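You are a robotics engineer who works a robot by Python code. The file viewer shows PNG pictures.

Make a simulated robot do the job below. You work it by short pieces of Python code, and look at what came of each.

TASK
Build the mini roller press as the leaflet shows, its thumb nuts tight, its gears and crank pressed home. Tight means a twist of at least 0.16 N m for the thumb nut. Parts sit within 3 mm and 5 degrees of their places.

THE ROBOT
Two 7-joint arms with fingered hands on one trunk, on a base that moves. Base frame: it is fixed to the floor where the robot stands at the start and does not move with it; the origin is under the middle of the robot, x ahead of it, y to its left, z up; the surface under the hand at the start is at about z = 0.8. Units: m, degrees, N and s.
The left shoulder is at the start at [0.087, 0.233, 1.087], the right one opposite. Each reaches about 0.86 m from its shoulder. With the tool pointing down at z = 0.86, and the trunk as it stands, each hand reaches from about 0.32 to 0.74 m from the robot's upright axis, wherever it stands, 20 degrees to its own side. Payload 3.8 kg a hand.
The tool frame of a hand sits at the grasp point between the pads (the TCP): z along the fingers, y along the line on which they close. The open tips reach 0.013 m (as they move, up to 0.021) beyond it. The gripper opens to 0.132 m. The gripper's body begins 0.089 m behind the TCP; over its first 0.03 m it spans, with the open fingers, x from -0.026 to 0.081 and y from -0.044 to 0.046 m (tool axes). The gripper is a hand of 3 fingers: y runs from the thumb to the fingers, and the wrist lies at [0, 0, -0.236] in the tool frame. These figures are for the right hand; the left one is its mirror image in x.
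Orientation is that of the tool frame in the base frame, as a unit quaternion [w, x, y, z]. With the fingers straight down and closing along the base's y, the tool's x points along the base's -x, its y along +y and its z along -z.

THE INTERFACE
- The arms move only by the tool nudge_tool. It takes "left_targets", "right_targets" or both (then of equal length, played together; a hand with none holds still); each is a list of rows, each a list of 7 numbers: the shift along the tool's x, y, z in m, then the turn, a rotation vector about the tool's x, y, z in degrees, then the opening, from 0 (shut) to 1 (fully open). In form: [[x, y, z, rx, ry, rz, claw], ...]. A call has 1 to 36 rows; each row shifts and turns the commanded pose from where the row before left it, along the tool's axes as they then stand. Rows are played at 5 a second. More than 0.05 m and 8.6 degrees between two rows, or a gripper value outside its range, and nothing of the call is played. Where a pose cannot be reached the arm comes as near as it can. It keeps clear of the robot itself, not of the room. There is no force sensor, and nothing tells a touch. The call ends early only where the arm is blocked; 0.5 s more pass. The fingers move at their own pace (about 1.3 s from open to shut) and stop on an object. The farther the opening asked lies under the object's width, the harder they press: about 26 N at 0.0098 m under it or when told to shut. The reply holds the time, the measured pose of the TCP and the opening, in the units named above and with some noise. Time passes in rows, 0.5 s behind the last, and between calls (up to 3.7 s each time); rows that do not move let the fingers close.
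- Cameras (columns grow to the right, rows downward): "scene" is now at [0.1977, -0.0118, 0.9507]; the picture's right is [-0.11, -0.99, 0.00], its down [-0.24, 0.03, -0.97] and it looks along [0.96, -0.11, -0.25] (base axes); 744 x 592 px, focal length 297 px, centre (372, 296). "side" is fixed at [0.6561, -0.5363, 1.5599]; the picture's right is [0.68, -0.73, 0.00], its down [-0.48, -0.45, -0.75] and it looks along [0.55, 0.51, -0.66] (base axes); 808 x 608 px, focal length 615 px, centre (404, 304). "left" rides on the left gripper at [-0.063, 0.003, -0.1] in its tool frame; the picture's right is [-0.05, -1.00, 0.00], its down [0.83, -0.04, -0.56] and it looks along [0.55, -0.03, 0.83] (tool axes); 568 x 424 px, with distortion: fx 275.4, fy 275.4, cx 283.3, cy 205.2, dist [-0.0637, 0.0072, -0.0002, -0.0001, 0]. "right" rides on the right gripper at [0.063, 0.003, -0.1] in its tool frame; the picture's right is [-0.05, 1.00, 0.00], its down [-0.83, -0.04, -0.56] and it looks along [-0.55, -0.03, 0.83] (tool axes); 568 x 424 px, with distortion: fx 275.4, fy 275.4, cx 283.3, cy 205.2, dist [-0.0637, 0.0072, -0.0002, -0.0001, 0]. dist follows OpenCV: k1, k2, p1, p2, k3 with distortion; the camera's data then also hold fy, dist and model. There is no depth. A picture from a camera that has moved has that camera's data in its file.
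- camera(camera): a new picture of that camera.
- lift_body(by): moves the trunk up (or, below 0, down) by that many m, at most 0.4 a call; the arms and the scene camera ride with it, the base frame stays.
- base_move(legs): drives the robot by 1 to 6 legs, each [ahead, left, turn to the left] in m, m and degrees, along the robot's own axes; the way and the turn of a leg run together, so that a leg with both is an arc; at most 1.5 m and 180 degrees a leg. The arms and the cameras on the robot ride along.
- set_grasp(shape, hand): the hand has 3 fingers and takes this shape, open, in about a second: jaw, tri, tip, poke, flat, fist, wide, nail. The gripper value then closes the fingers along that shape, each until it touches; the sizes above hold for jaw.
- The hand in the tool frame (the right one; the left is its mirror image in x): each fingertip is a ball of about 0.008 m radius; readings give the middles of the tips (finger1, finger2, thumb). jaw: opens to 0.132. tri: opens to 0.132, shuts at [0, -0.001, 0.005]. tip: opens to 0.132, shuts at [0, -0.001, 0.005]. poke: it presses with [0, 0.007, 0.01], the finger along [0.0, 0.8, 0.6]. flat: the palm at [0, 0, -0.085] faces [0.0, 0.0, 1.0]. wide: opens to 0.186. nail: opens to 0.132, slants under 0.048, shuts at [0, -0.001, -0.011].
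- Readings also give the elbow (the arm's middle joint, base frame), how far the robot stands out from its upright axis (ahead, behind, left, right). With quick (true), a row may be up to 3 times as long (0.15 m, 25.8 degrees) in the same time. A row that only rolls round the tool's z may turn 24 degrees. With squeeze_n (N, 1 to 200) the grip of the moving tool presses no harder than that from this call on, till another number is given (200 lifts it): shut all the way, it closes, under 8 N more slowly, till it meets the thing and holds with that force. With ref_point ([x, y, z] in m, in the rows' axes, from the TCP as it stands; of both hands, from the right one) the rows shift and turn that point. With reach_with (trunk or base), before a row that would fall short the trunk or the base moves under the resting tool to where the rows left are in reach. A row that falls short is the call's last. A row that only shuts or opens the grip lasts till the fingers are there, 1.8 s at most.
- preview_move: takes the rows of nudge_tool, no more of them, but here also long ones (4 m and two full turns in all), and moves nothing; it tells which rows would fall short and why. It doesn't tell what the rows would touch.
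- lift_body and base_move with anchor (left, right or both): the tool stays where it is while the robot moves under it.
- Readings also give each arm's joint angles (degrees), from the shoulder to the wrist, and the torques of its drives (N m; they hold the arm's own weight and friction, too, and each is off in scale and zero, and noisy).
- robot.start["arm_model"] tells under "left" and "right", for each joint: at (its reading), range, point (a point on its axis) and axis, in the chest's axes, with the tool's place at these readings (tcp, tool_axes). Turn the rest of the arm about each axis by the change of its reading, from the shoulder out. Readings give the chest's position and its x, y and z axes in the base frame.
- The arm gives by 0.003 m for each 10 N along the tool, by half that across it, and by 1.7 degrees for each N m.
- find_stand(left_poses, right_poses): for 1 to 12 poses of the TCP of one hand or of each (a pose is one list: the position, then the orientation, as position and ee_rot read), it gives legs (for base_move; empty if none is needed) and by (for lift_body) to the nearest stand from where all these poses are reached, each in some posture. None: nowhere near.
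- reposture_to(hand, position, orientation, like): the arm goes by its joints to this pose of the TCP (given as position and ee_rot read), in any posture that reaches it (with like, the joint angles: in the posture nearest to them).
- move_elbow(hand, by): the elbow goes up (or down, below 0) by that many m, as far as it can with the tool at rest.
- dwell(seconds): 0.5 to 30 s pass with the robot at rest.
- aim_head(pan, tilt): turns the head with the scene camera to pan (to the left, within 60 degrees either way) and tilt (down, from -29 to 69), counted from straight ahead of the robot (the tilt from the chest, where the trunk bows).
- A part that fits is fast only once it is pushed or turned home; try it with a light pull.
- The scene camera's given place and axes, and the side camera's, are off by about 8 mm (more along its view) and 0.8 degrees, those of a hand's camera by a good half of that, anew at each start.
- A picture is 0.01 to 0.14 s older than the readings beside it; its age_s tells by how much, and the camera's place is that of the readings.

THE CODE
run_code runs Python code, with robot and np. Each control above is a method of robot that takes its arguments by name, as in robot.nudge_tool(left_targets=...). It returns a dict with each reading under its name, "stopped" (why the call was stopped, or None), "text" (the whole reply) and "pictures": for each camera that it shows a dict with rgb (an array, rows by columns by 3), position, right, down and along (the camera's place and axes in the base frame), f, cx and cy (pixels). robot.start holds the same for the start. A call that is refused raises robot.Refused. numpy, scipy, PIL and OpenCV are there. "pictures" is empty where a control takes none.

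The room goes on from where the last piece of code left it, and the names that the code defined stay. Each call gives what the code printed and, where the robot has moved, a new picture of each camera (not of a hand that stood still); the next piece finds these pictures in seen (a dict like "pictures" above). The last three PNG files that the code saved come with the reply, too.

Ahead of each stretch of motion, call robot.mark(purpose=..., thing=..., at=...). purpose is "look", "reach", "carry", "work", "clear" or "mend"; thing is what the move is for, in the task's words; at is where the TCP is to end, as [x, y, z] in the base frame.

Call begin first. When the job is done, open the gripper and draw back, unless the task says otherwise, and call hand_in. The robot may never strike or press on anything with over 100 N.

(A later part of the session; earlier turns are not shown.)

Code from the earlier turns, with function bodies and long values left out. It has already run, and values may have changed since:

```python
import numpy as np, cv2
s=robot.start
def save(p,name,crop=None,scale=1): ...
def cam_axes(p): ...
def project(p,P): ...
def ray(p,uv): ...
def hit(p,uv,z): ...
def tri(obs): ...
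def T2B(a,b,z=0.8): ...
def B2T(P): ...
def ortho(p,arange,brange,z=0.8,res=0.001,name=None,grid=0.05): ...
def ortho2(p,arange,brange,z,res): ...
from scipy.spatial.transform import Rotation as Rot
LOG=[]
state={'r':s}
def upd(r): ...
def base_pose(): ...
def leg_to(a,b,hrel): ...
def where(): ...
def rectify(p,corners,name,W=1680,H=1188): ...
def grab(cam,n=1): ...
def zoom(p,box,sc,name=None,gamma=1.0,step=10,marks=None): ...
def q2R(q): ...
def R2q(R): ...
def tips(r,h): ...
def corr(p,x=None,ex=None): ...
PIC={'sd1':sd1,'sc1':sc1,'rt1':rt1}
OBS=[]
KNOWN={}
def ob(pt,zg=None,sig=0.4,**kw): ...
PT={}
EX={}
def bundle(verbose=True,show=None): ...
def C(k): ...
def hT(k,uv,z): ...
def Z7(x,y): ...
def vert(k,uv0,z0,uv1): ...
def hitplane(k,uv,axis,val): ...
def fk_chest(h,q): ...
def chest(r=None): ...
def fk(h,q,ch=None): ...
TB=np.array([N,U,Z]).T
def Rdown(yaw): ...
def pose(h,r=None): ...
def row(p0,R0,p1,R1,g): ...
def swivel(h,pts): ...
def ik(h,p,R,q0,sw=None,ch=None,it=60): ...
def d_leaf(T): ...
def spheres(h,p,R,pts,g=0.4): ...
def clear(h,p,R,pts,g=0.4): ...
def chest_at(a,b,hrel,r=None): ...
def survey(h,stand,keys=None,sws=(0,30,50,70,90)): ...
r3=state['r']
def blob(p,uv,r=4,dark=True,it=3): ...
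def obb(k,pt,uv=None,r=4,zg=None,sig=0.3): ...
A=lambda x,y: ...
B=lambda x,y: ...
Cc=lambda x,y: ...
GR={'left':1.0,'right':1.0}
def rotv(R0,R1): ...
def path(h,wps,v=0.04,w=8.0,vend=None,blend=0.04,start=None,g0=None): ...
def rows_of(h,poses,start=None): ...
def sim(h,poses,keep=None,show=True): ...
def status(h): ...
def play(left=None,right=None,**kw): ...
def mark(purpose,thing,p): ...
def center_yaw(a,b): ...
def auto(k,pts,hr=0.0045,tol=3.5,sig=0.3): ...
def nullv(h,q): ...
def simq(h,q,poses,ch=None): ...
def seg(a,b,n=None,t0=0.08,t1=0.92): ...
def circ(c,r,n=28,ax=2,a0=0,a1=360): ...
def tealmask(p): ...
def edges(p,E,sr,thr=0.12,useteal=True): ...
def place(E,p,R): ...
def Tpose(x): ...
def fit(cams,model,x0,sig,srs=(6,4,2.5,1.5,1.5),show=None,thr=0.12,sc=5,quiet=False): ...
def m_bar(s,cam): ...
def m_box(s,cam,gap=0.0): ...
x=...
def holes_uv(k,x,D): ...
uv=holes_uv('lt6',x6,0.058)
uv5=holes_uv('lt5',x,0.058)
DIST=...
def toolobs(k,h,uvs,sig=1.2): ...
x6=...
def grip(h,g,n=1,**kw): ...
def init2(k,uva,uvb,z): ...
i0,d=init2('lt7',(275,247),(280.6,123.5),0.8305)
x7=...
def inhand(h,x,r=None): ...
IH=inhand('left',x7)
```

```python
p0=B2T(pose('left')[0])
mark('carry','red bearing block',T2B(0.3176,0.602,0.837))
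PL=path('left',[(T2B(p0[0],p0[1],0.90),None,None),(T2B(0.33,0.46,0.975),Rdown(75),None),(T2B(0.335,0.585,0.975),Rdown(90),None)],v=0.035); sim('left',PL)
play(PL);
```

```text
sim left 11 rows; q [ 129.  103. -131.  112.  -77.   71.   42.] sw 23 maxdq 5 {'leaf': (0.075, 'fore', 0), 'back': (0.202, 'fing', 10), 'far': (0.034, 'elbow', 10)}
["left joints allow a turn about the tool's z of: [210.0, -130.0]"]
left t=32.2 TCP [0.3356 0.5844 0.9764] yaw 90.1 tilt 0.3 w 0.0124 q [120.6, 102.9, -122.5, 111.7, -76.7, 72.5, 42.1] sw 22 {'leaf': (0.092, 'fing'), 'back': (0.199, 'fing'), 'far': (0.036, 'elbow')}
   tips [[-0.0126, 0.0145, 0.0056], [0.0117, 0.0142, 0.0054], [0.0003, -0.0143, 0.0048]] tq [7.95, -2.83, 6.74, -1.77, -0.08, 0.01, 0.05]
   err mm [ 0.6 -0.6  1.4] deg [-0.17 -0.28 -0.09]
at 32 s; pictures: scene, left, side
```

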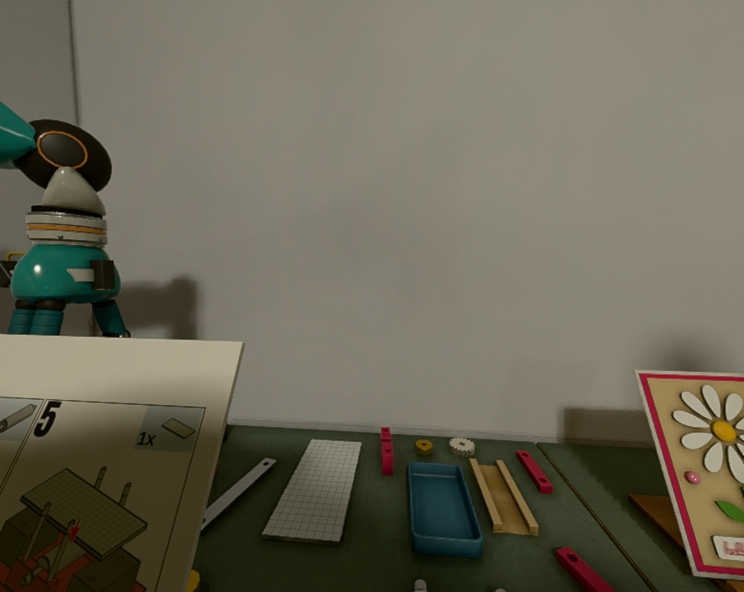

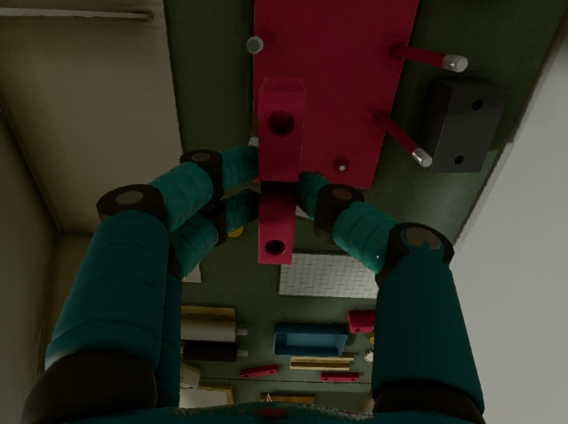

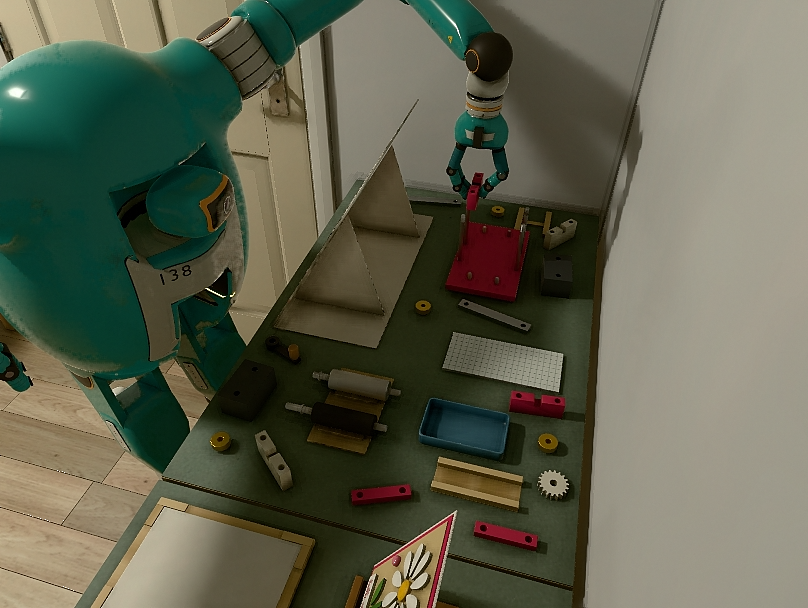

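```python
PIC['lt8']=grab('left',8); PIC['sd8']=grab('side',4)
M=project(C('lt8'),np.array([PT[k] for k in PT if k.startswith(('post','peg','pl','dk2'))]))
zoom(PIC['lt8'],(230,10,510,210),5.5,'a.png',0.6,marks=M)
zoom(PIC['lt8'],(235,25,315,165),9,'b.png',0.6,marks=M,step=5)
zoom(PIC['lt8'],(390,40,490,180),9,'c.png',0.6,marks=M,step=5);
```

```text
at 32 s; pictures: a.png, b.png, c.png
```

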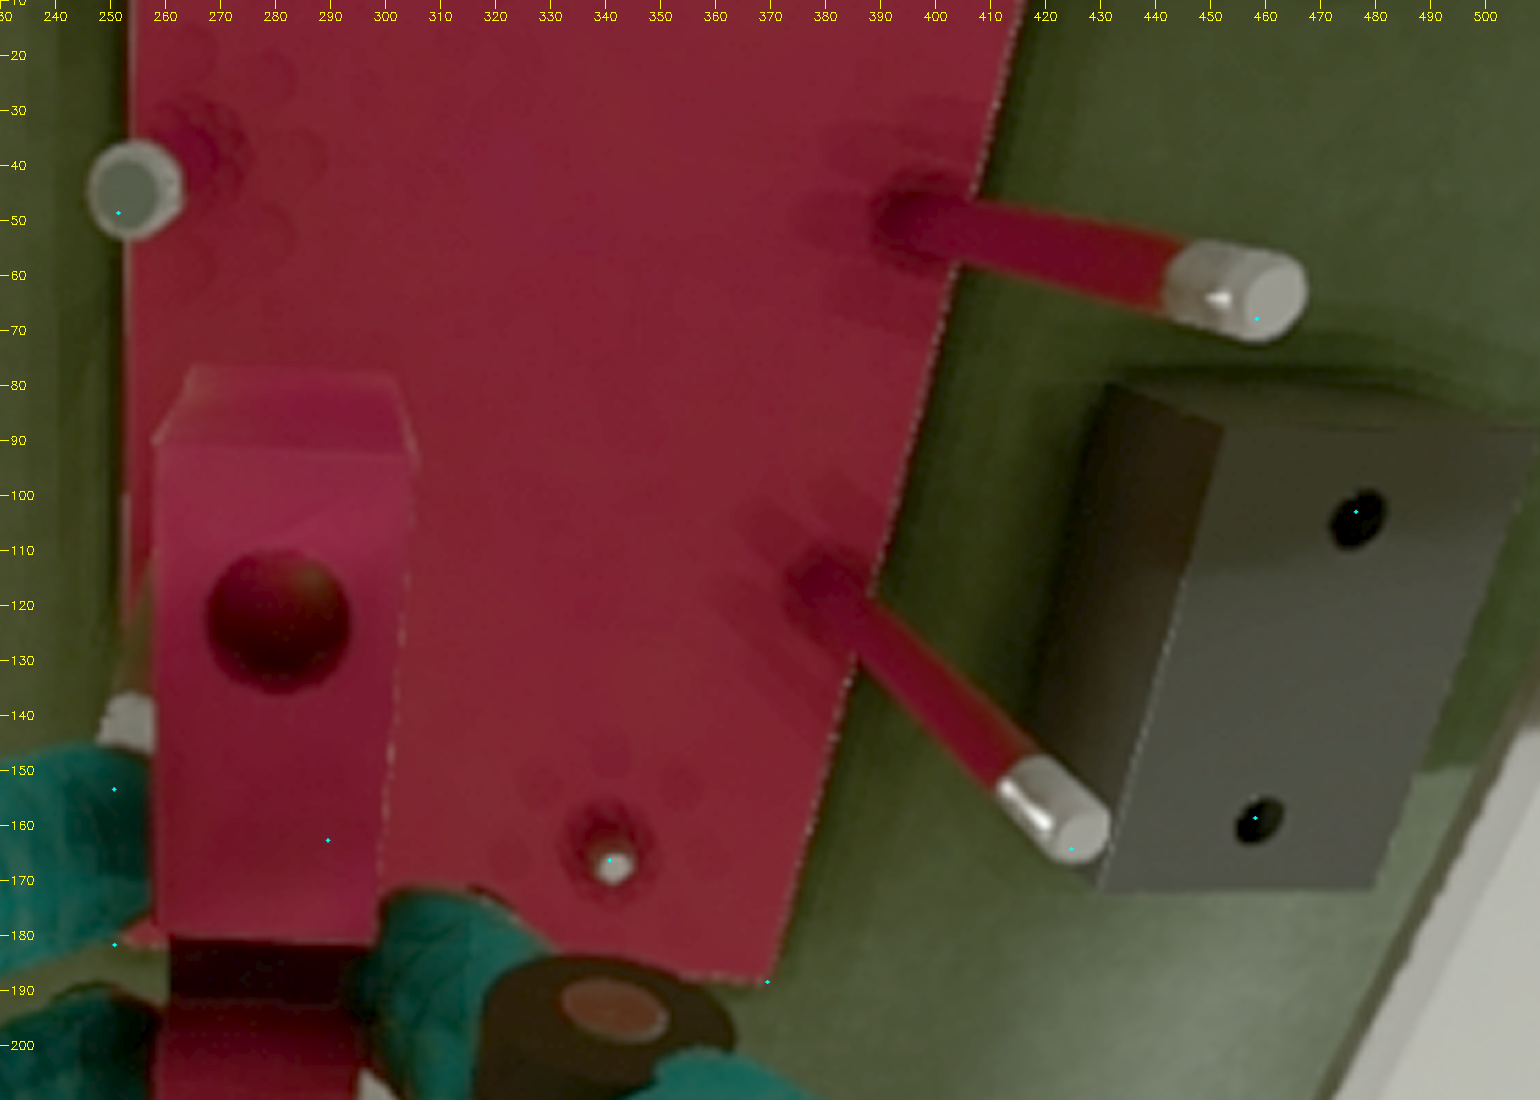

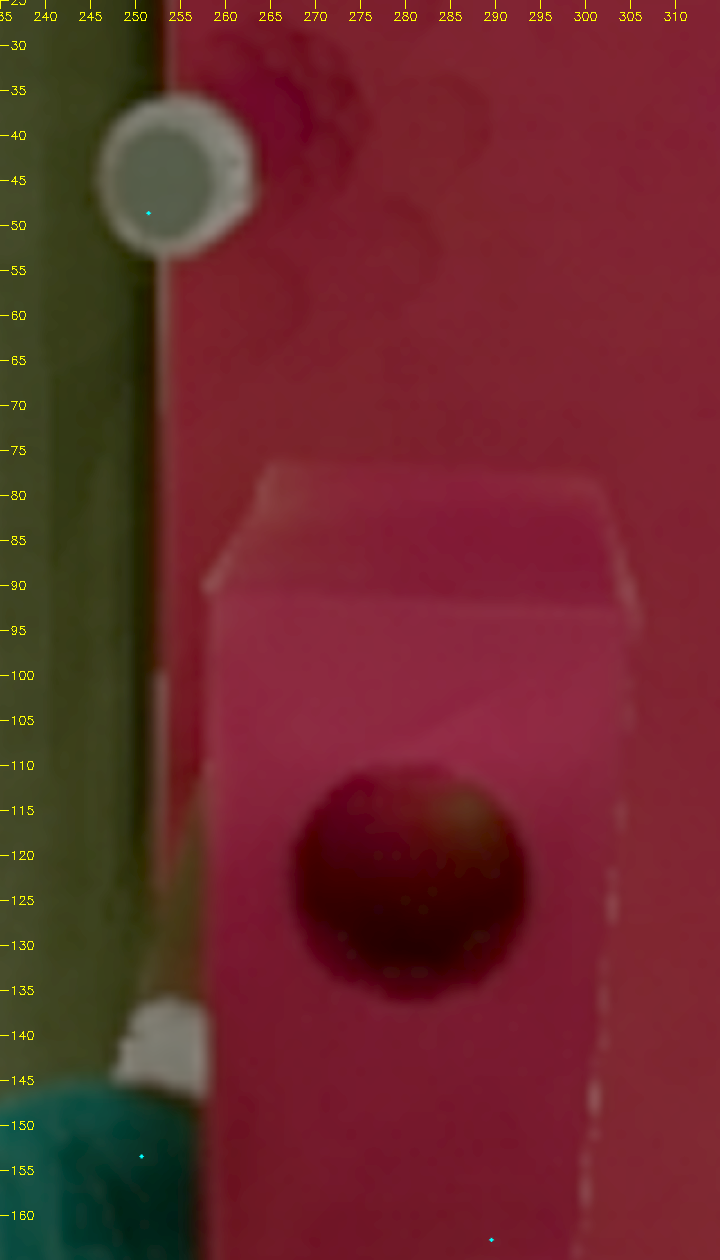

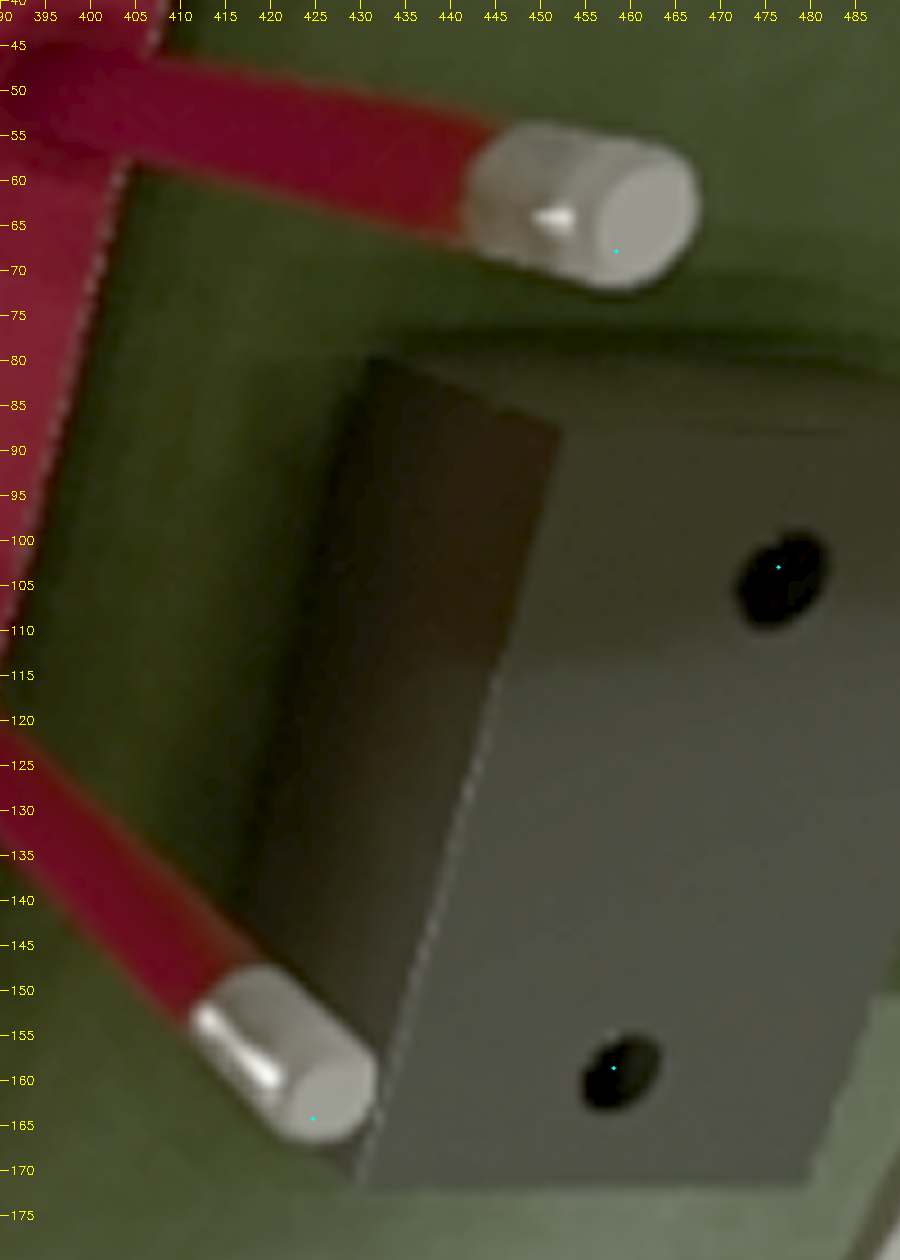

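```python
for o in OBS:
    pass
OBS[:]=[(o[0],o[1],o[2],1.0) if o[1].startswith(('post','peg')) and o[0] in('lt3','sd1') else o for o in OBS]
ob('postFL',lt8=(253.6,45.0),sig=0.3); ob('postBL',lt8=(461.7,64.4),sig=0.3); ob('postBR',lt8=(426.8,162.0),sig=0.3); ob('pegBR',lt8=(341.6,167.6),sig=0.4); ob('plBR',lt8=(370.4,188.9),sig=0.7)
auto('lt8',['dk2a','dk2b','cap1a','cap1b','cap2a','cap2b'])
DIST+=[('postFL','postFR',0.058,0.0002),('postBL','postBR',0.058,0.0002),('wh2a','wh2b',0.058,0.0003)]
bundle(show=['post','peg','pl','dk2'])
def m_base(s,cam):
    Da,Db,Hp,rt,La,Lb,Pa,Pb,Hg=s[:9]; E=[]
    for sa in(1,-1):
        for sb in(1,-1):
            c=np.array([sa*Da/2,sb*Db/2,Hp]); E.append(circ(c,rt,20))
            d=c-cam; n=np.array([-d[1],d[0],0]); n/=np.linalg.norm(n)
            if np.hypot(d[0],d[1])>0.03:
                for sg in(1,-1): E.append(seg(c+sg*0.004*n-[0,0,0.004],c+sg*0.004*n-[0,0,0.014],6))
            else: E.append(np.tile(np.r_[c+[0,0,1.],1,0,0],(12,1)))
    for sg in(1,-1):
        z=-0.014 if sg*cam[0]>La/2 else 0; E.append(seg((sg*La/2,-Lb/2,z),(sg*La/2,Lb/2,z),30,0.03,0.97))
        z=-0.014 if sg*cam[1]>Lb/2 else 0; E.append(seg((-La/2,sg*Lb/2,z),(La/2,sg*Lb/2,z),20,0.03,0.97))
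    return np.vstack(E)
c=np.mean([B2T(PT['post'+k]) for k in('FL','FR','BL','BR')],0); print(c)
XB=fit([C('lt8'),C('lt3')],m_base,[c[0],c[1],0.8145,0,0,0,0.112,0.058,c[2]-0.8145,0.00275,0.132,0.22,0.052,0.16,0.012],[.002,.002,.002,1,0,0,.002,0,.003,.0003,.002,.002,0,0,0],srs=(2.5,2,1.5),show='a.png')
def refit_hand(k,h,IH,model,shape,sig=(.002,.002,.002,1.5,1.5,1.5),show='b.png',srs=(3,2,1.5),thr=0.12):
    p,R=pose(h); P=B2T(p+R@IH[0]); e=Rot.from_matrix(TB.T@R@IH[1]).as_euler('ZYX',degrees=True)
    x=fit([corr(PIC[k])],model,list(P)+list(e)+list(shape),list(sig)+[0]*len(shape),srs=srs,show=show,thr=thr); return inhand(h,x),x
SH_BLK=[0.080,0.016,0.058,0.0046]
IH2,x=refit_hand('lt8','left',IH,m_bar,SH_BLK)
```

```text
lt8 {'dk2a': [0.7, 0.7], 'dk2b': [0.4, 1.4], 'cap1a': [0.5, 0.2], 'cap1b': [0.2, 0.3], 'cap2a': [0.2, 0.1], 'cap2b': [0.1, 0.4]}
side [0.7 2.1 8.1] [-0.46  0.59 -0.08] sd [1.9 1.6 1.2] [0.09 0.1  0.07]
scene [ 4.7 -0.7 -8.6] [ 0.24 -0.49 -0.35] sd [1.1 1.4 1. ] [0.18 0.15 0.13]
left [ 0.2  2.4 -4.8] [-0.16  0.39 -0.32] sd [0.5 0.4 0.8] [0.08 0.08 0.09]
right [ 4.4  0.2 -2.5] [-0.29 -0.32 -0.31] sd [1.1 1.2 1.1] [0.1  0.12 0.1 ]
{'bed': np.float64(0.8052), 'cap': np.float64(0.8111), 'dk': np.float64(0.8408), 'nut': np.float64(0.8136), 'peg': np.float64(0.8282), 'plate': np.float64(0.8164), 'post': np.float64(0.9198), 'rd': np.float64(0.8314), 'table': np.float64(0.8003), 'tie': np.float64(0.8078), 'wh': np.float64(0.8375)}
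lt3 rms 0.24 ex [ 0.3  0.6 -0.8] [-0.04  0.02  0.03] []
lt4 rms 0.15 ex [ 0.3 -0.3  0.2] [ 0.03  0.02 -0.04] []
lt5 rms 0.32 ex [0.2 0.3 0. ] [-0.02  0.01  0.01] []
lt6 rms 0.34 ex [-0.2 -0.2  0.2] [ 0.01 -0.01 -0.  ] []
lt6_t rms 0.58 ex [-0. -0.  0.] [ 0. -0.  0.] []
lt8 rms 0.08 ex [-0.4 -0.1  0.1] [ 0.01 -0.01 -0.02] []
rt1 rms 0.22 ex [0.1 0.3 0.1] [-0.05  0.    0.03] []
rt3 rms 0.27 ex [-0.  -0.3 -0.1] [ 0.04 -0.02 -0.04] []
sc1 rms 0.18 ex [ 0.1 -0.4 -0.6] [ 0.04 -0.04  0.04] []
sc3 rms 0.19 ex [0.  0.3 0.5] [-0.02  0.02 -0.06] []
sd1 rms 0.19 ex [-0.  0.  0.] [-0. -0. -0.] []
sd5 rms 0.06 ex [ 0. -0. -0.] [ 0.  0. -0.] []
dk2a [0.5083 0.5524 0.8408] [0.8 0.8 0.8]
dk2b [0.5038 0.6042 0.8408] [0.8 0.8 0.8]
pegBL [0.3997 0.6887 0.8282] [2.1 1.7 1.4]
pegBR [0.3993 0.5296 0.8282] [0.8 0.8 1.4]
pegFL [0.3478 0.6895 0.8282] [2.1 1.8 1.4]
pegFR [0.3472 0.5303 0.8282] [1.7 1.5 1.4]
plBL [0.4386 0.7173 0.8164] [1.8 1.3 1.3]
plBR [0.4391 0.5004 0.8164] [0.9 0.8 1.2]
plFR [0.3071 0.5003 0.8164] [1.3 1.2 1.3]
postBL [0.4302 0.6381 0.9198] [0.7 0.7 0.9]
postBR [0.4301 0.5801 0.9198] [0.7 0.7 0.9]
postFL [0.3182 0.6384 0.9198] [0.7 0.6 0.9]
postFR [0.3175 0.5803 0.9198] [0.8 1.1 0.9]
[0.3739977  0.60921365 0.91977856]
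fit [0.3735, 0.6094, 0.8162, -0.2037, 0.0, 0.0, 0.1114, 0.058, 0.1028, 0.0043, 0.1315, 0.2177, 0.052, 0.16, 0.012] 
  sd [0.0, 0.0001, 0.0002, 0.0394, 0.0, 0.0, 0.0001, 0.0, 0.0002, 0.0, 0.0002, 0.0003, 0.0, 0.0, 0.0] n 365 / 456 med|e| 0.24
fit [0.3348, 0.5886, 0.9844, 90.7671, 0.4563, 0.9434, 0.08, 0.016, 0.058, 0.0046] 
  sd [0.0, 0.0001, 0.0002, 0.0484, 0.2644, 1.0499, 0.0, 0.0, 0.0, 0.0] n 138 / 144 med|e| 0.20
in hand t [-4.2  0.9 -8. ] rot [-0.77  0.74 -0.67]
at 32 s; pictures: a.png, b.png
```

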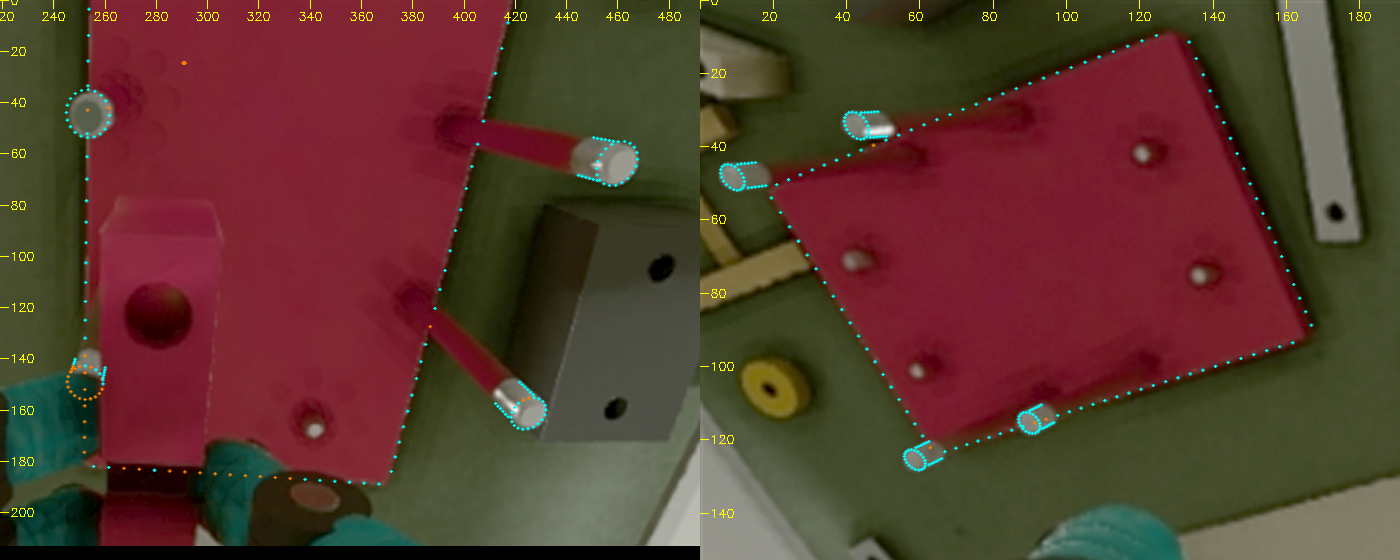

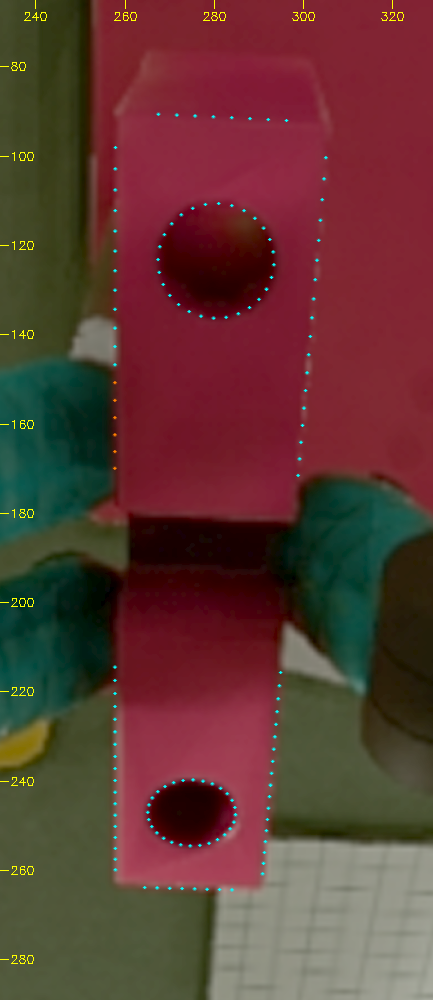

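```python
MOUNT={}
for h in('left','right'):
    p,R=pose(h,s); c=s['pictures'][h]; A=cam_axes(c); u,_,vt=np.linalg.svd(A); A=u@vt
    MOUNT[h]=(R.T@(c['position']-p),A@R); print(h,MOUNT[h][0].round(4),MOUNT[h][1].round(4))
def tool_of(pic):
    h=pic['cam']; A=cam_axes(pic); u,_,vt=np.linalg.svd(A); A=u@vt
    R=A.T@MOUNT[h][1]; return np.asarray(pic['position'])-R@MOUNT[h][0],R
for k,r in zip(['lt3','lt4','lt5','lt6','lt7','lt8'],[r3,LOG[4],LOG[6],LOG[7],LOG[8],LOG[9]]):
    p,R=tool_of(PIC[k]); q,Q=pose('left',r); print(k,r['time'],B2T(p).round(4),'pic - reading mm',((p-q)@TB*1000).round(1),np.degrees(rotv(Q,R)).round(2), PIC[k]['age_s'])
print(state['r']['pictures'].keys(), [ (l['time'],l['chest position']) for l in LOG[3:]])
a=robot.camera(camera='left'); print(a['taken'],a['text'],a['pictures']['left']['position'],seen['left']['position'],PIC['lt8']['position'])
```

```text
left [-0.063   0.0024 -0.1001] [[-5.220e-02 -9.986e-01  7.000e-04]
 [ 8.287e-01 -4.370e-02 -5.579e-01]
 [ 5.572e-01 -2.860e-02  8.299e-01]]
right [ 0.0647  0.004  -0.1004] [[-5.100e-02  9.987e-01 -4.000e-04]
 [-8.312e-01 -4.270e-02 -5.543e-01]
 [-5.536e-01 -2.790e-02  8.323e-01]]
lt3 19.8 [0.2925 0.2927 1.2163] pic - reading mm [ 2.5  1.  -0.9] [ 0.12 -0.22 -0.07] 0.02
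lt4 22.7 [0.2964 0.3099 1.0211] pic - reading mm [0.6 1.5 1.2] [ 0.06 -0.26  0.03] 0.013
lt5 25.9 [0.2959 0.3101 0.8764] pic - reading mm [0.8 1.  0.5] [ 0.   -0.44  0.2 ] 0.033
lt6 27.5 [0.3112 0.3706 0.8219] pic - reading mm [1.1 0.1 0.4] [-0.03 -0.15  0.11] 0.025
lt7 29.4 [0.3112 0.3704 0.8223] pic - reading mm [1.2 0.  0.4] [-0.07 -0.24  0.1 ] 0.016
lt8 32.2 [0.3357 0.5844 0.9751] pic - reading mm [ 0.1 -0.  -1.3] [-0.14 -0.25 -0.06] 0.036
dict_keys([]) [(19.8, [0.9582, 0.3196, 1.1774]), (22.7, [0.9582, 0.3199, 1.1776]), (24.2, [0.9574, 0.3187, 1.1761]), (25.9, [0.957, 0.3193, 1.1789]), (27.5, [0.9589, 0.3183, 1.1762]), (29.4, [0.9588, 0.3185, 1.1762]), (32.2, [0.9568, 0.3195, 1.1786])]
 taken [1.5145 0.0527 1.0758] [1.5145 0.0527 1.0758] [1.5145 0.0527 1.0758]
at 32 s; pictures: none, as the robot has not moved
```

```python
def _orth(A): u,_,vt=np.linalg.svd(np.array(A,float)); return u@vt
MOUNT['left']=(np.array([-0.063,0.003,-0.1]),_orth([[-0.0523,-0.9986,0],[0.8312,-0.0436,-0.5544],[0.5536,-0.029,0.8323]]))
MOUNT['right']=(np.array([0.063,0.003,-0.1]),_orth([[-0.0523,0.9986,0],[-0.8312,-0.0436,-0.5544],[-0.5536,-0.029,0.8323]]))
for k,r in zip(['lt3','lt4','lt5','lt6','lt7','lt8'],[r3,LOG[4],LOG[6],LOG[7],LOG[8],LOG[9]]):
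    p,R=tool_of(PIC[k]); q,Q=pose('left',r); print(k,((p-q)@TB*1000).round(1),np.degrees(rotv(Q,R)).round(2))
def sil(circles,cam,n=24,ax=2):
    """outline of the convex hull of coaxial circles [(centre,r)], seen from cam"""
    c0=np.mean([c for c,_ in circles],0); d=c0-cam; d=d/np.linalg.norm(d); a=np.eye(3)[ax]
    e1=np.cross(d,a); e1/=np.linalg.norm(e1)+1e-12; e2=np.cross(d,e1); E=[]
    for t in (np.arange(n)+0.5)*2*np.pi/n:
        nn=np.cos(t)*e1+np.sin(t)*e2; best=None
        for c,r in circles:
            v=np.array(c)-cam; v=v/np.linalg.norm(v); m=nn-v*(nn@v); m=m-a*(m@a); P=np.array(c)+r*m/(np.linalg.norm(m)+1e-12); sc_=((P-cam)@nn)/((P-cam)@d)
            if best is None or sc_>best[0]: best=(sc_,P)
        E.append(np.r_[best[1],np.cross(d,nn)])
    return np.array(E)
def m_base(s,cam,posts=((1,1),(1,-1),(-1,1),(-1,-1)),plate=True):
    Da,Db,Hp,Lt,La,Lb=s[:6]; E=[]
    for sa,sb in posts:
        c=np.array([sa*Da/2,sb*Db/2,Hp]); E.append(sil([(c,0.00275),(c-[0,0,0.00125],0.004),(c-[0,0,Lt],0.004)],cam))
    if plate:
      for sg in(1,-1):
        z=-0.016 if sg*cam[0]>La/2 else 0; E.append(seg((sg*La/2,-Lb/2,z),(sg*La/2,Lb/2,z),24,0.03,0.97))
        z=-0.016 if sg*cam[1]>Lb/2 else 0; E.append(seg((-La/2,sg*Lb/2,z),(La/2,sg*Lb/2,z),16,0.03,0.97))
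    return np.vstack(E)
XB=fit([C('lt8'),C('lt3')],m_base,[0.374,0.6092,0.816,-0.2,0,0,0.112,0.058,0.1038,0.016,0.1315,0.218],[.002,.002,.002,1,0,0,.002,0,.003,.003,.002,.002],srs=(2.5,2,1.5),show='a.png')
def inhand(k,x):
    p,R=tool_of(PIC[k]); P,Q=Tpose(x); t,M=R.T@(P-p),R.T@Q; print('in hand t',(t*1000).round(1),'rot',np.degrees(Rot.from_matrix(M@np.round(M).T).as_rotvec()).round(2)); return t,M
def refit_hand(k,IH,model,shape,sig=(.002,.002,.002,1.5,1.5,1.5),show='b.png',srs=(3,2,1.5),thr=0.12):
    p,R=tool_of(PIC[k]); P=B2T(p+R@IH[0]); e=Rot.from_matrix(TB.T@R@IH[1]).as_euler('ZYX',degrees=True)
    x=fit([corr(PIC[k])],model,list(P)+list(e)+list(shape),list(sig)+[0]*len(shape),srs=srs,show=show,thr=thr); return inhand(k,x),x
x7=fit([corr(PIC['lt7'])],m_bar,list(x7[:6])+SH_BLK,[.002,.002,0.002,2,0,0,0,0,0,0],srs=(3,2,1.5)); IH=inhand('lt7',x7)
IH2,x=refit_hand('lt8',IH,m_bar,SH_BLK,sig=(.002,.002,.002,1.5,0.3,0.3),show=None)
```

```text
lt3 [ 1.9  0.6 -0.6] [ 0.1   0.02 -0.06]
lt4 [0.9 0.8 1.5] [ 0.03 -0.01  0.03]
lt5 [1.  0.3 0.8] [-0.02 -0.19  0.2 ]
lt6 [ 1.3 -0.5  0.8] [-0.06  0.1   0.11]
lt7 [ 1.4 -0.6  0.8] [-0.1   0.01  0.1 ]
lt8 [ 0.6 -0.4 -0.9] [-0.16 -0.   -0.05]
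fit [0.3735, 0.6093, 0.8168, -0.1718, 0.0, 0.0, 0.1112, 0.058, 0.1044, 0.0145, 0.1312, 0.2162] 
  sd [0.0, 0.0, 0.0002, 0.0366, 0.0, 0.0, 0.0001, 0.0, 0.0003, 0.0002, 0.0002, 0.0003] n 295 / 352 med|e| 0.21
fit [0.3129, 0.3746, 0.8323, 57.8904, 0.0, 0.0, 0.08, 0.016, 0.058, 0.0046] 
  sd [0.0, 0.0, 0.0001, 0.045, 0.0, 0.0, 0.0, 0.0, 0.0, 0.0] n 136 / 144 med|e| 0.17
in hand t [-4.9  1.5 -9.6] rot [-0.24  0.12 -0.81]
fit [0.3348, 0.5886, 0.9845, 90.7599, 0.3066, 0.607, 0.08, 0.016, 0.058, 0.0046] 
  sd [0.0, 0.0001, 0.0003, 0.0483, 0.264, 0.2966, 0.0, 0.0, 0.0, 0.0] n 138 / 144 med|e| 0.19
in hand t [-4.7  1.5 -9. ] rot [-0.28  0.59 -0.61]
at 32 s; pictures: a.png
```

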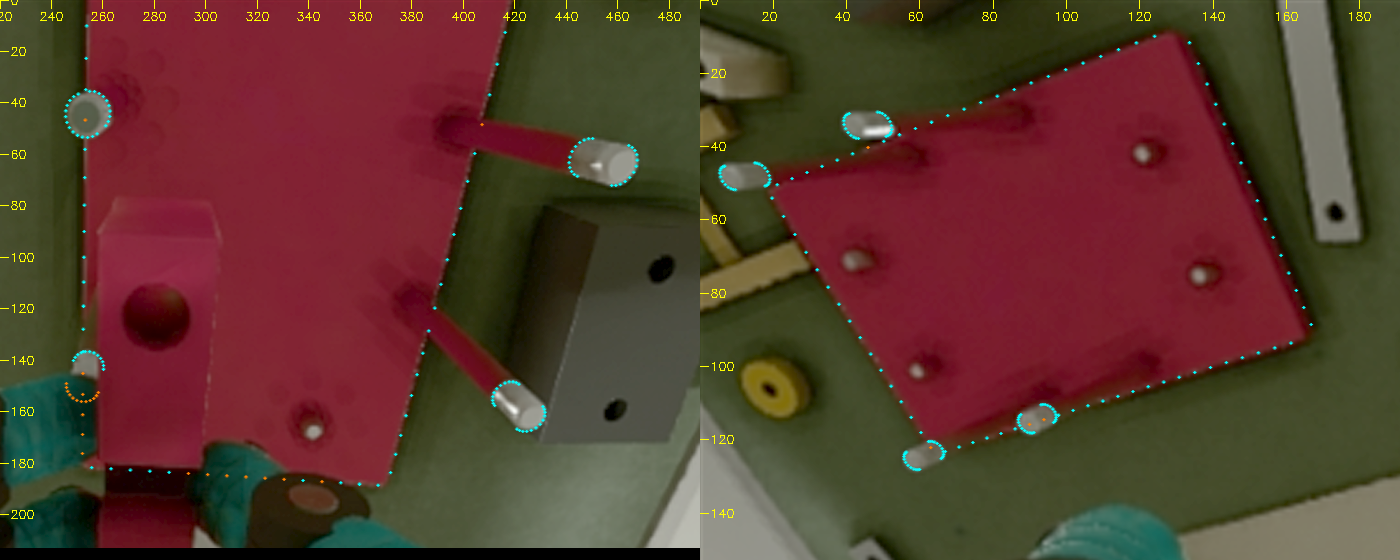

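```python
SH_BASE=[0.1113,0.058,0.1044,0.0145,0.1312,0.2165]
def fit_base(k,x0=None,show='a.png',srs=(3,2,1.5),sig=(.002,.002,.0015,0.7,0,0),**kw):
    x0=XB if x0 is None else x0
    return fit([corr(PIC[k])],lambda s_,c_:m_base(s_,c_,**kw),list(x0[:6])+SH_BASE,list(sig)+[0]*6,srs=srs,show=show)
def on_base(xb,a,b,z,yaw):
    p,R=Tpose(xb); return p+R@np.array([a,b,z]),R@Rot.from_euler('z',yaw,degrees=True).as_matrix()
def tool_for(PQ,IH): R=PQ[1]@IH[1].T; return PQ[0]-R@IH[0],R
CUR={}
_pose=pose
def pose(h,r=None):
    if r is None and h in CUR and CUR[h][0] is state['r']: return CUR[h][1]
    return _pose(h,r)
NP=[8]
def look(h,n=5):
    NP[0]+=1; k=('lt' if h=='left' else 'rt')+str(NP[0]); PIC[k]=grab(h,n); CUR[h]=(state['r'],tool_of(PIC[k])); return k
CUR['left']=(state['r'],tool_of(PIC['lt8']))
xb=fit_base('lt8',show=None)
IH=(0.5*(IH[0]+IH2[0]),IH[1]); HB=0.0312
p,R=tool_for(on_base(xb,-SH_BASE[0]/2,0,SH_BASE[2]+0.003+HB,90),IH); print(B2T(p))
PL=path('left',[(p+[0,0,0.012],R,None),(p,R,None)],v=0.012,vend=0.003,blend=0.008); sim('left',PL)
play(PL);
```

```text
fit [0.3741, 0.6092, 0.8164, -0.1136, 0.0, 0.0, 0.1113, 0.058, 0.1044, 0.0145, 0.1312, 0.2165] 
  sd [0.0001, 0.0, 0.0001, 0.0396, 0.0, 0.0, 0.0, 0.0, 0.0, 0.0, 0.0, 0.0] n 122 / 176 med|e| 0.25
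[0.31990707 0.60445951 0.94570351]
sim left 6 rows; q [ 118.  107. -125.  114.  -81.   68.   40.] sw 24 maxdq 2 {'leaf': (0.084, 'fing', 3), 'back': (0.203, 'fing', 0), 'far': (0.023, 'elbow', 3)}
["left joints allow a turn about the tool's z of: [210.0, -130.0]"]
left t=33.9 TCP [0.3203 0.604  0.9452] yaw 89.0 tilt 0.4 w 0.0124 q [117.0, 106.6, -124.0, 114.4, -80.5, 68.1, 39.9] sw 24 {'leaf': (0.087, 'fing'), 'back': (0.215, 'fing'), 'far': (0.024, 'elbow')}
   tips [[-0.0126, 0.0145, 0.0056], [0.0117, 0.0142, 0.0054], [0.0003, -0.0143, 0.0048]] tq [6.34, -2.35, 6.35, -2.03, 0.05, -0.12, -0.02]
   err mm [ 0.4 -0.5 -0.5] deg [0.07 0.31 0.04]
at 34 s; pictures: scene, left, side
```

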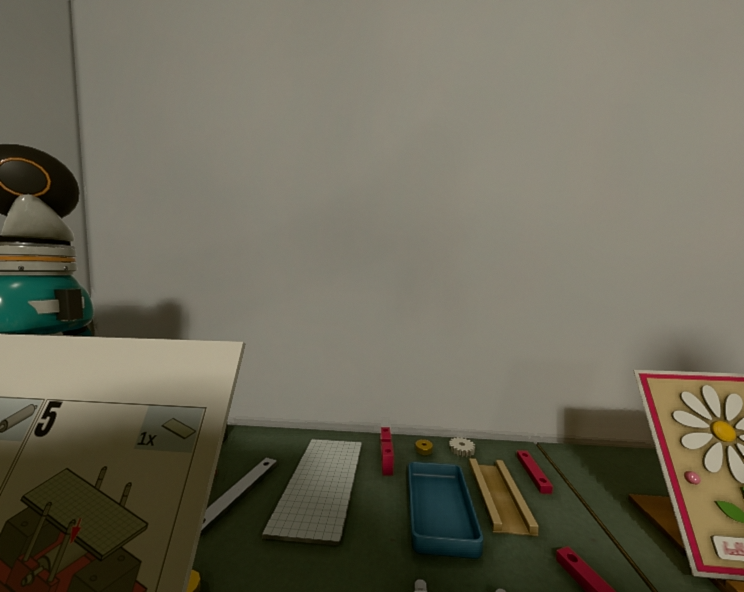

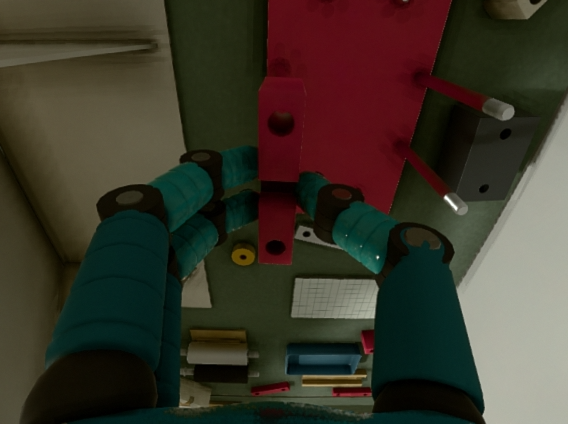

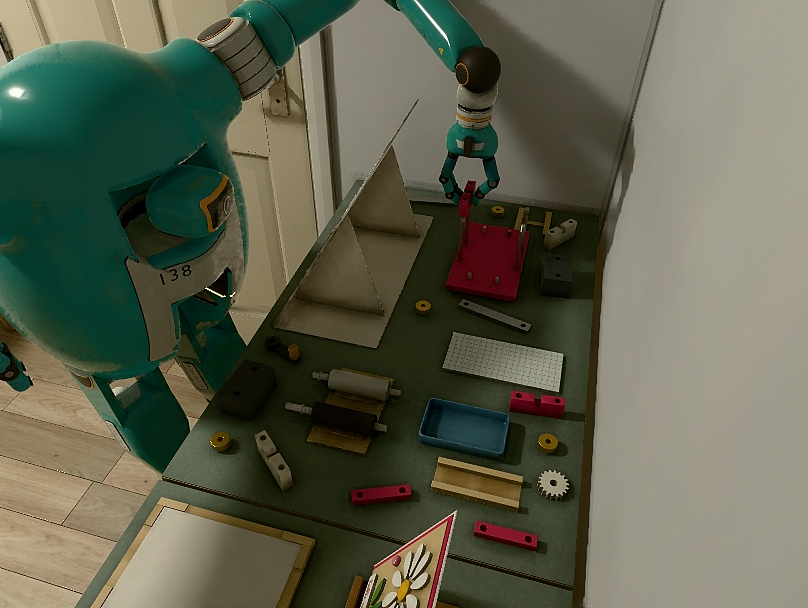

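```python
k=look('left',8); print(k,B2T(pose('left')[0]).round(4))
xb=fit_base(k,posts=((1,1),(1,-1)))
def rel(xb,IH,h='left'):
    p,R=pose(h); P,Q=Tpose(xb); t=Q.T@(p+R@IH[0]-P); e=Rot.from_matrix(Q.T@R@IH[1]).as_euler('ZYX',degrees=True); print('part on base mm',(t*1000).round(2),'yaw,pitch,roll',e.round(2)); return t,e
rel(xb,IH)
zoom(grab('side',4),(440,160,540,270),9,'b.png',0.6);
```

```text
lt9 [0.3215 0.6045 0.9462]
fit [0.3745, 0.6104, 0.8173, -0.3243, 0.0, 0.0, 0.1113, 0.058, 0.1044, 0.0145, 0.1312, 0.2165] 
  sd [0.0001, 0.0001, 0.0002, 0.0908, 0.0, 0.0, 0.0, 0.0, 0.0, 0.0, 0.0, 0.0] n 82 / 128 med|e| 0.38
part on base mm [-54.44  -1.38 138.16] yaw,pitch,roll [ 9.0e+01  2.5e-01 -1.0e-02]
at 34 s; pictures: a.png, b.png
```

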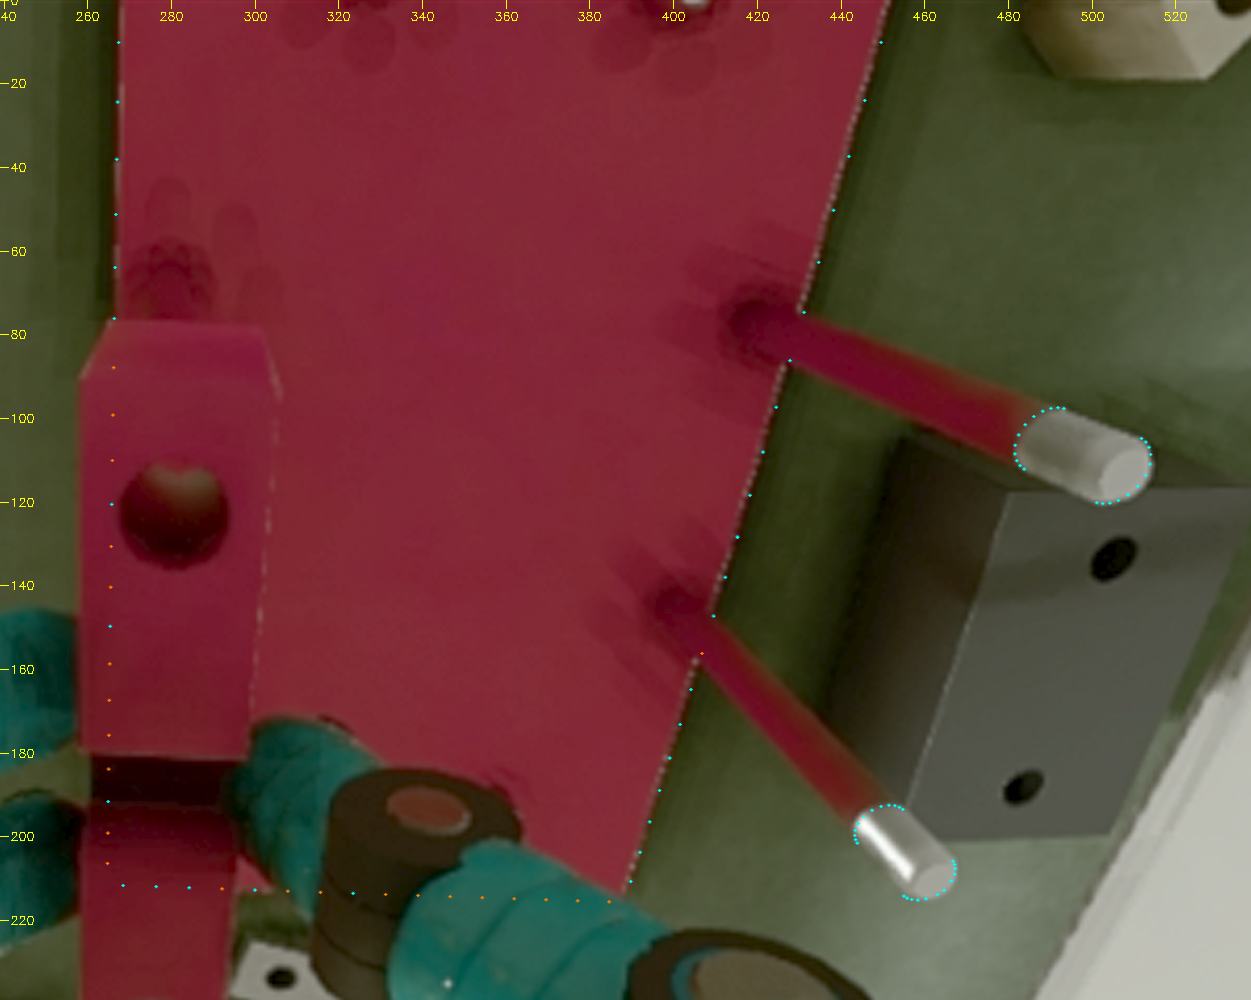

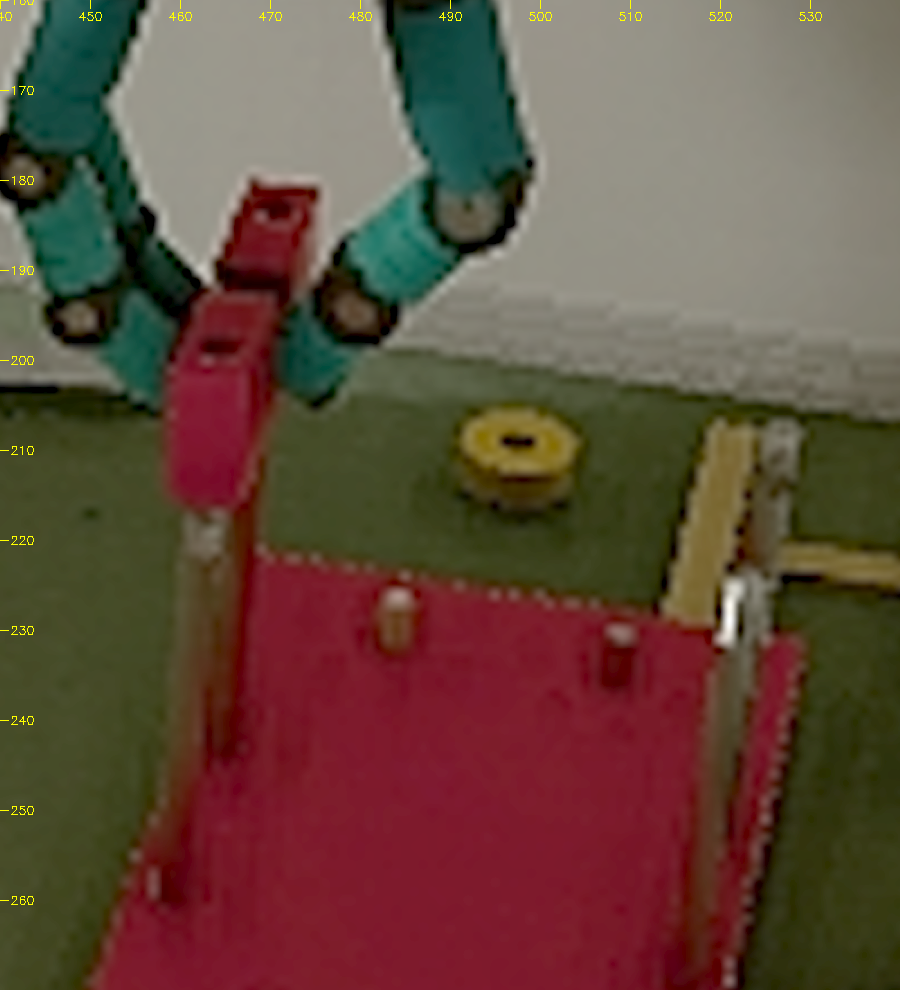

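```python
auto('lt9',['dk2a','dk2b','tie1a','nut3','cap1a','cap1b','cap2a'],hr=0.0042)
ob('postBL',lt9=(240+1125/4.18,466/4.18),sig=0.4); ob('postBR',lt9=(240+935/4.18,879/4.18),sig=0.4)
print([o[2] for o in OBS[-2:]])
zoom(PIC['lt9'],(430,85,530,225),8,'a.png',0.6,step=5,marks=[o[2] for o in OBS if o[0]=='lt9']);
```

```text
lt9 {'dk2a': [1.6, 0.1], 'dk2b': [2.1, -0.1], 'tie1a': [1.0, -0.8], 'nut3': [0.7, -0.3], 'cap1a': [-0.1, 0.4], 'cap1b': [-0.2, 0.4], 'cap2a': None}
[array([509.13875598, 111.48325359]), array([463.68421053, 210.28708134])]
at 34 s; pictures: a.png
```

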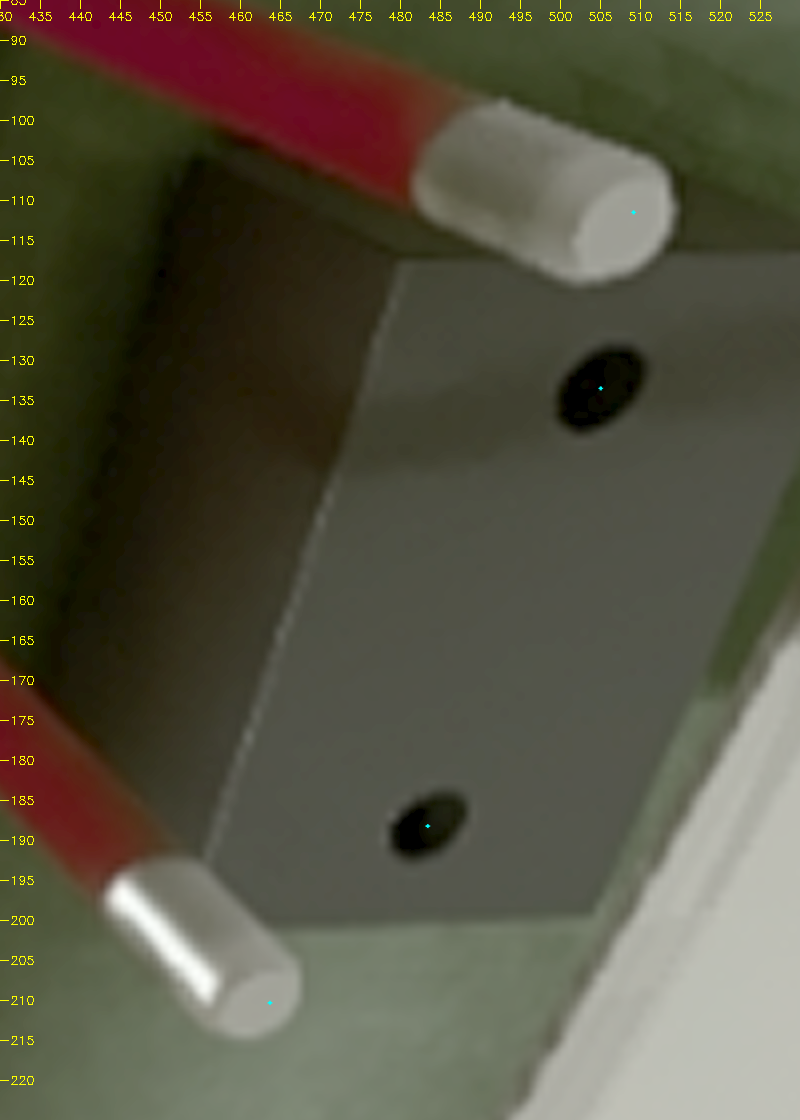

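```python
del OBS[-2:]
ob('postBL',lt9=(507.7,112.6),sig=0.3); ob('postBR',lt9=(462.3,210.6),sig=0.3)
DIST+=[('postFL','postBR',float(np.hypot(0.112,0.058)),0.001),('postFR','postBL',float(np.hypot(0.112,0.058)),0.001)]
bundle(show=['post'])
def tool_ex(k):
    q=corr(PIC[k],np.zeros(6),EX.get(k)); return tool_of(q)
p,R=tool_ex('lt9'); c=p+R@IH[0]; ax=(R@IH[1])[:,0]
print('holes',B2T(c-ax*0.029).round(4),B2T(c+ax*0.029).round(4))
```

```text
side [0.1 2.2 8. ] [-0.45  0.63 -0.07] sd [1.9 1.6 1.1] [0.08 0.1  0.07]
scene [ 4.7 -0.8 -8.6] [ 0.22 -0.49 -0.33] sd [1.1 1.4 1. ] [0.17 0.15 0.13]
left [ 0.2  2.4 -4.7] [-0.12  0.37 -0.34] sd [0.5 0.4 0.8] [0.07 0.08 0.09]
right [ 4.5  0.1 -2.6] [-0.28 -0.32 -0.29] sd [1.1 1.2 1.1] [0.1  0.12 0.1 ]
{'bed': np.float64(0.805), 'cap': np.float64(0.8109), 'dk': np.float64(0.8407), 'nut': np.float64(0.8133), 'peg': np.float64(0.8282), 'plate': np.float64(0.8163), 'post': np.float64(0.9202), 'rd': np.float64(0.8313), 'table': np.float64(0.8002), 'tie': np.float64(0.8072), 'wh': np.float64(0.8374)}
lt3 rms 0.27 ex [ 0.3  0.8 -1. ] [-0.06  0.01  0.05] []
lt4 rms 0.15 ex [ 0.4 -0.3  0.1] [ 0.02  0.02 -0.02] []
lt5 rms 0.29 ex [0.2 0.3 0. ] [-0.01  0.01  0.01] []
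lt6 rms 0.36 ex [-0.2 -0.5  0.1] [ 0.02 -0.01  0.  ] []
lt6_t rms 0.56 ex [-0. -0.  0.] [ 0. -0.  0.] []
lt8 rms 0.10 ex [-0.  -0.2 -0.3] [ 0.01 -0.02  0.  ] []
lt9 rms 0.13 ex [-0.6  0.2  0.9] [ 0.01  0.01 -0.07] []
rt1 rms 0.22 ex [0.2 0.3 0.1] [-0.05  0.01  0.03] []
rt3 rms 0.27 ex [-0.1 -0.3 -0.1] [ 0.04 -0.02 -0.04] []
sc1 rms 0.18 ex [ 0.1 -0.4 -0.5] [ 0.04 -0.05  0.04] []
sc3 rms 0.18 ex [0.  0.3 0.4] [-0.03  0.02 -0.06] []
sd1 rms 0.19 ex [-0.  0.  0.] [-0. -0. -0.] []
sd5 rms 0.06 ex [ 0. -0. -0.] [ 0.  0. -0.] []
postBL [0.4304 0.6384 0.9202] [0.7 0.7 0.9]
postBR [0.4302 0.5804 0.9202] [0.7 0.6 0.8]
postFL [0.3184 0.6386 0.9202] [0.6 0.6 0.9]
postFR [0.3179 0.5806 0.9202] [0.7 0.9 0.9]
holes [0.3194 0.5797 0.9549] [0.3197 0.6377 0.9547]
at 34 s; pictures: none, as the robot has not moved
```

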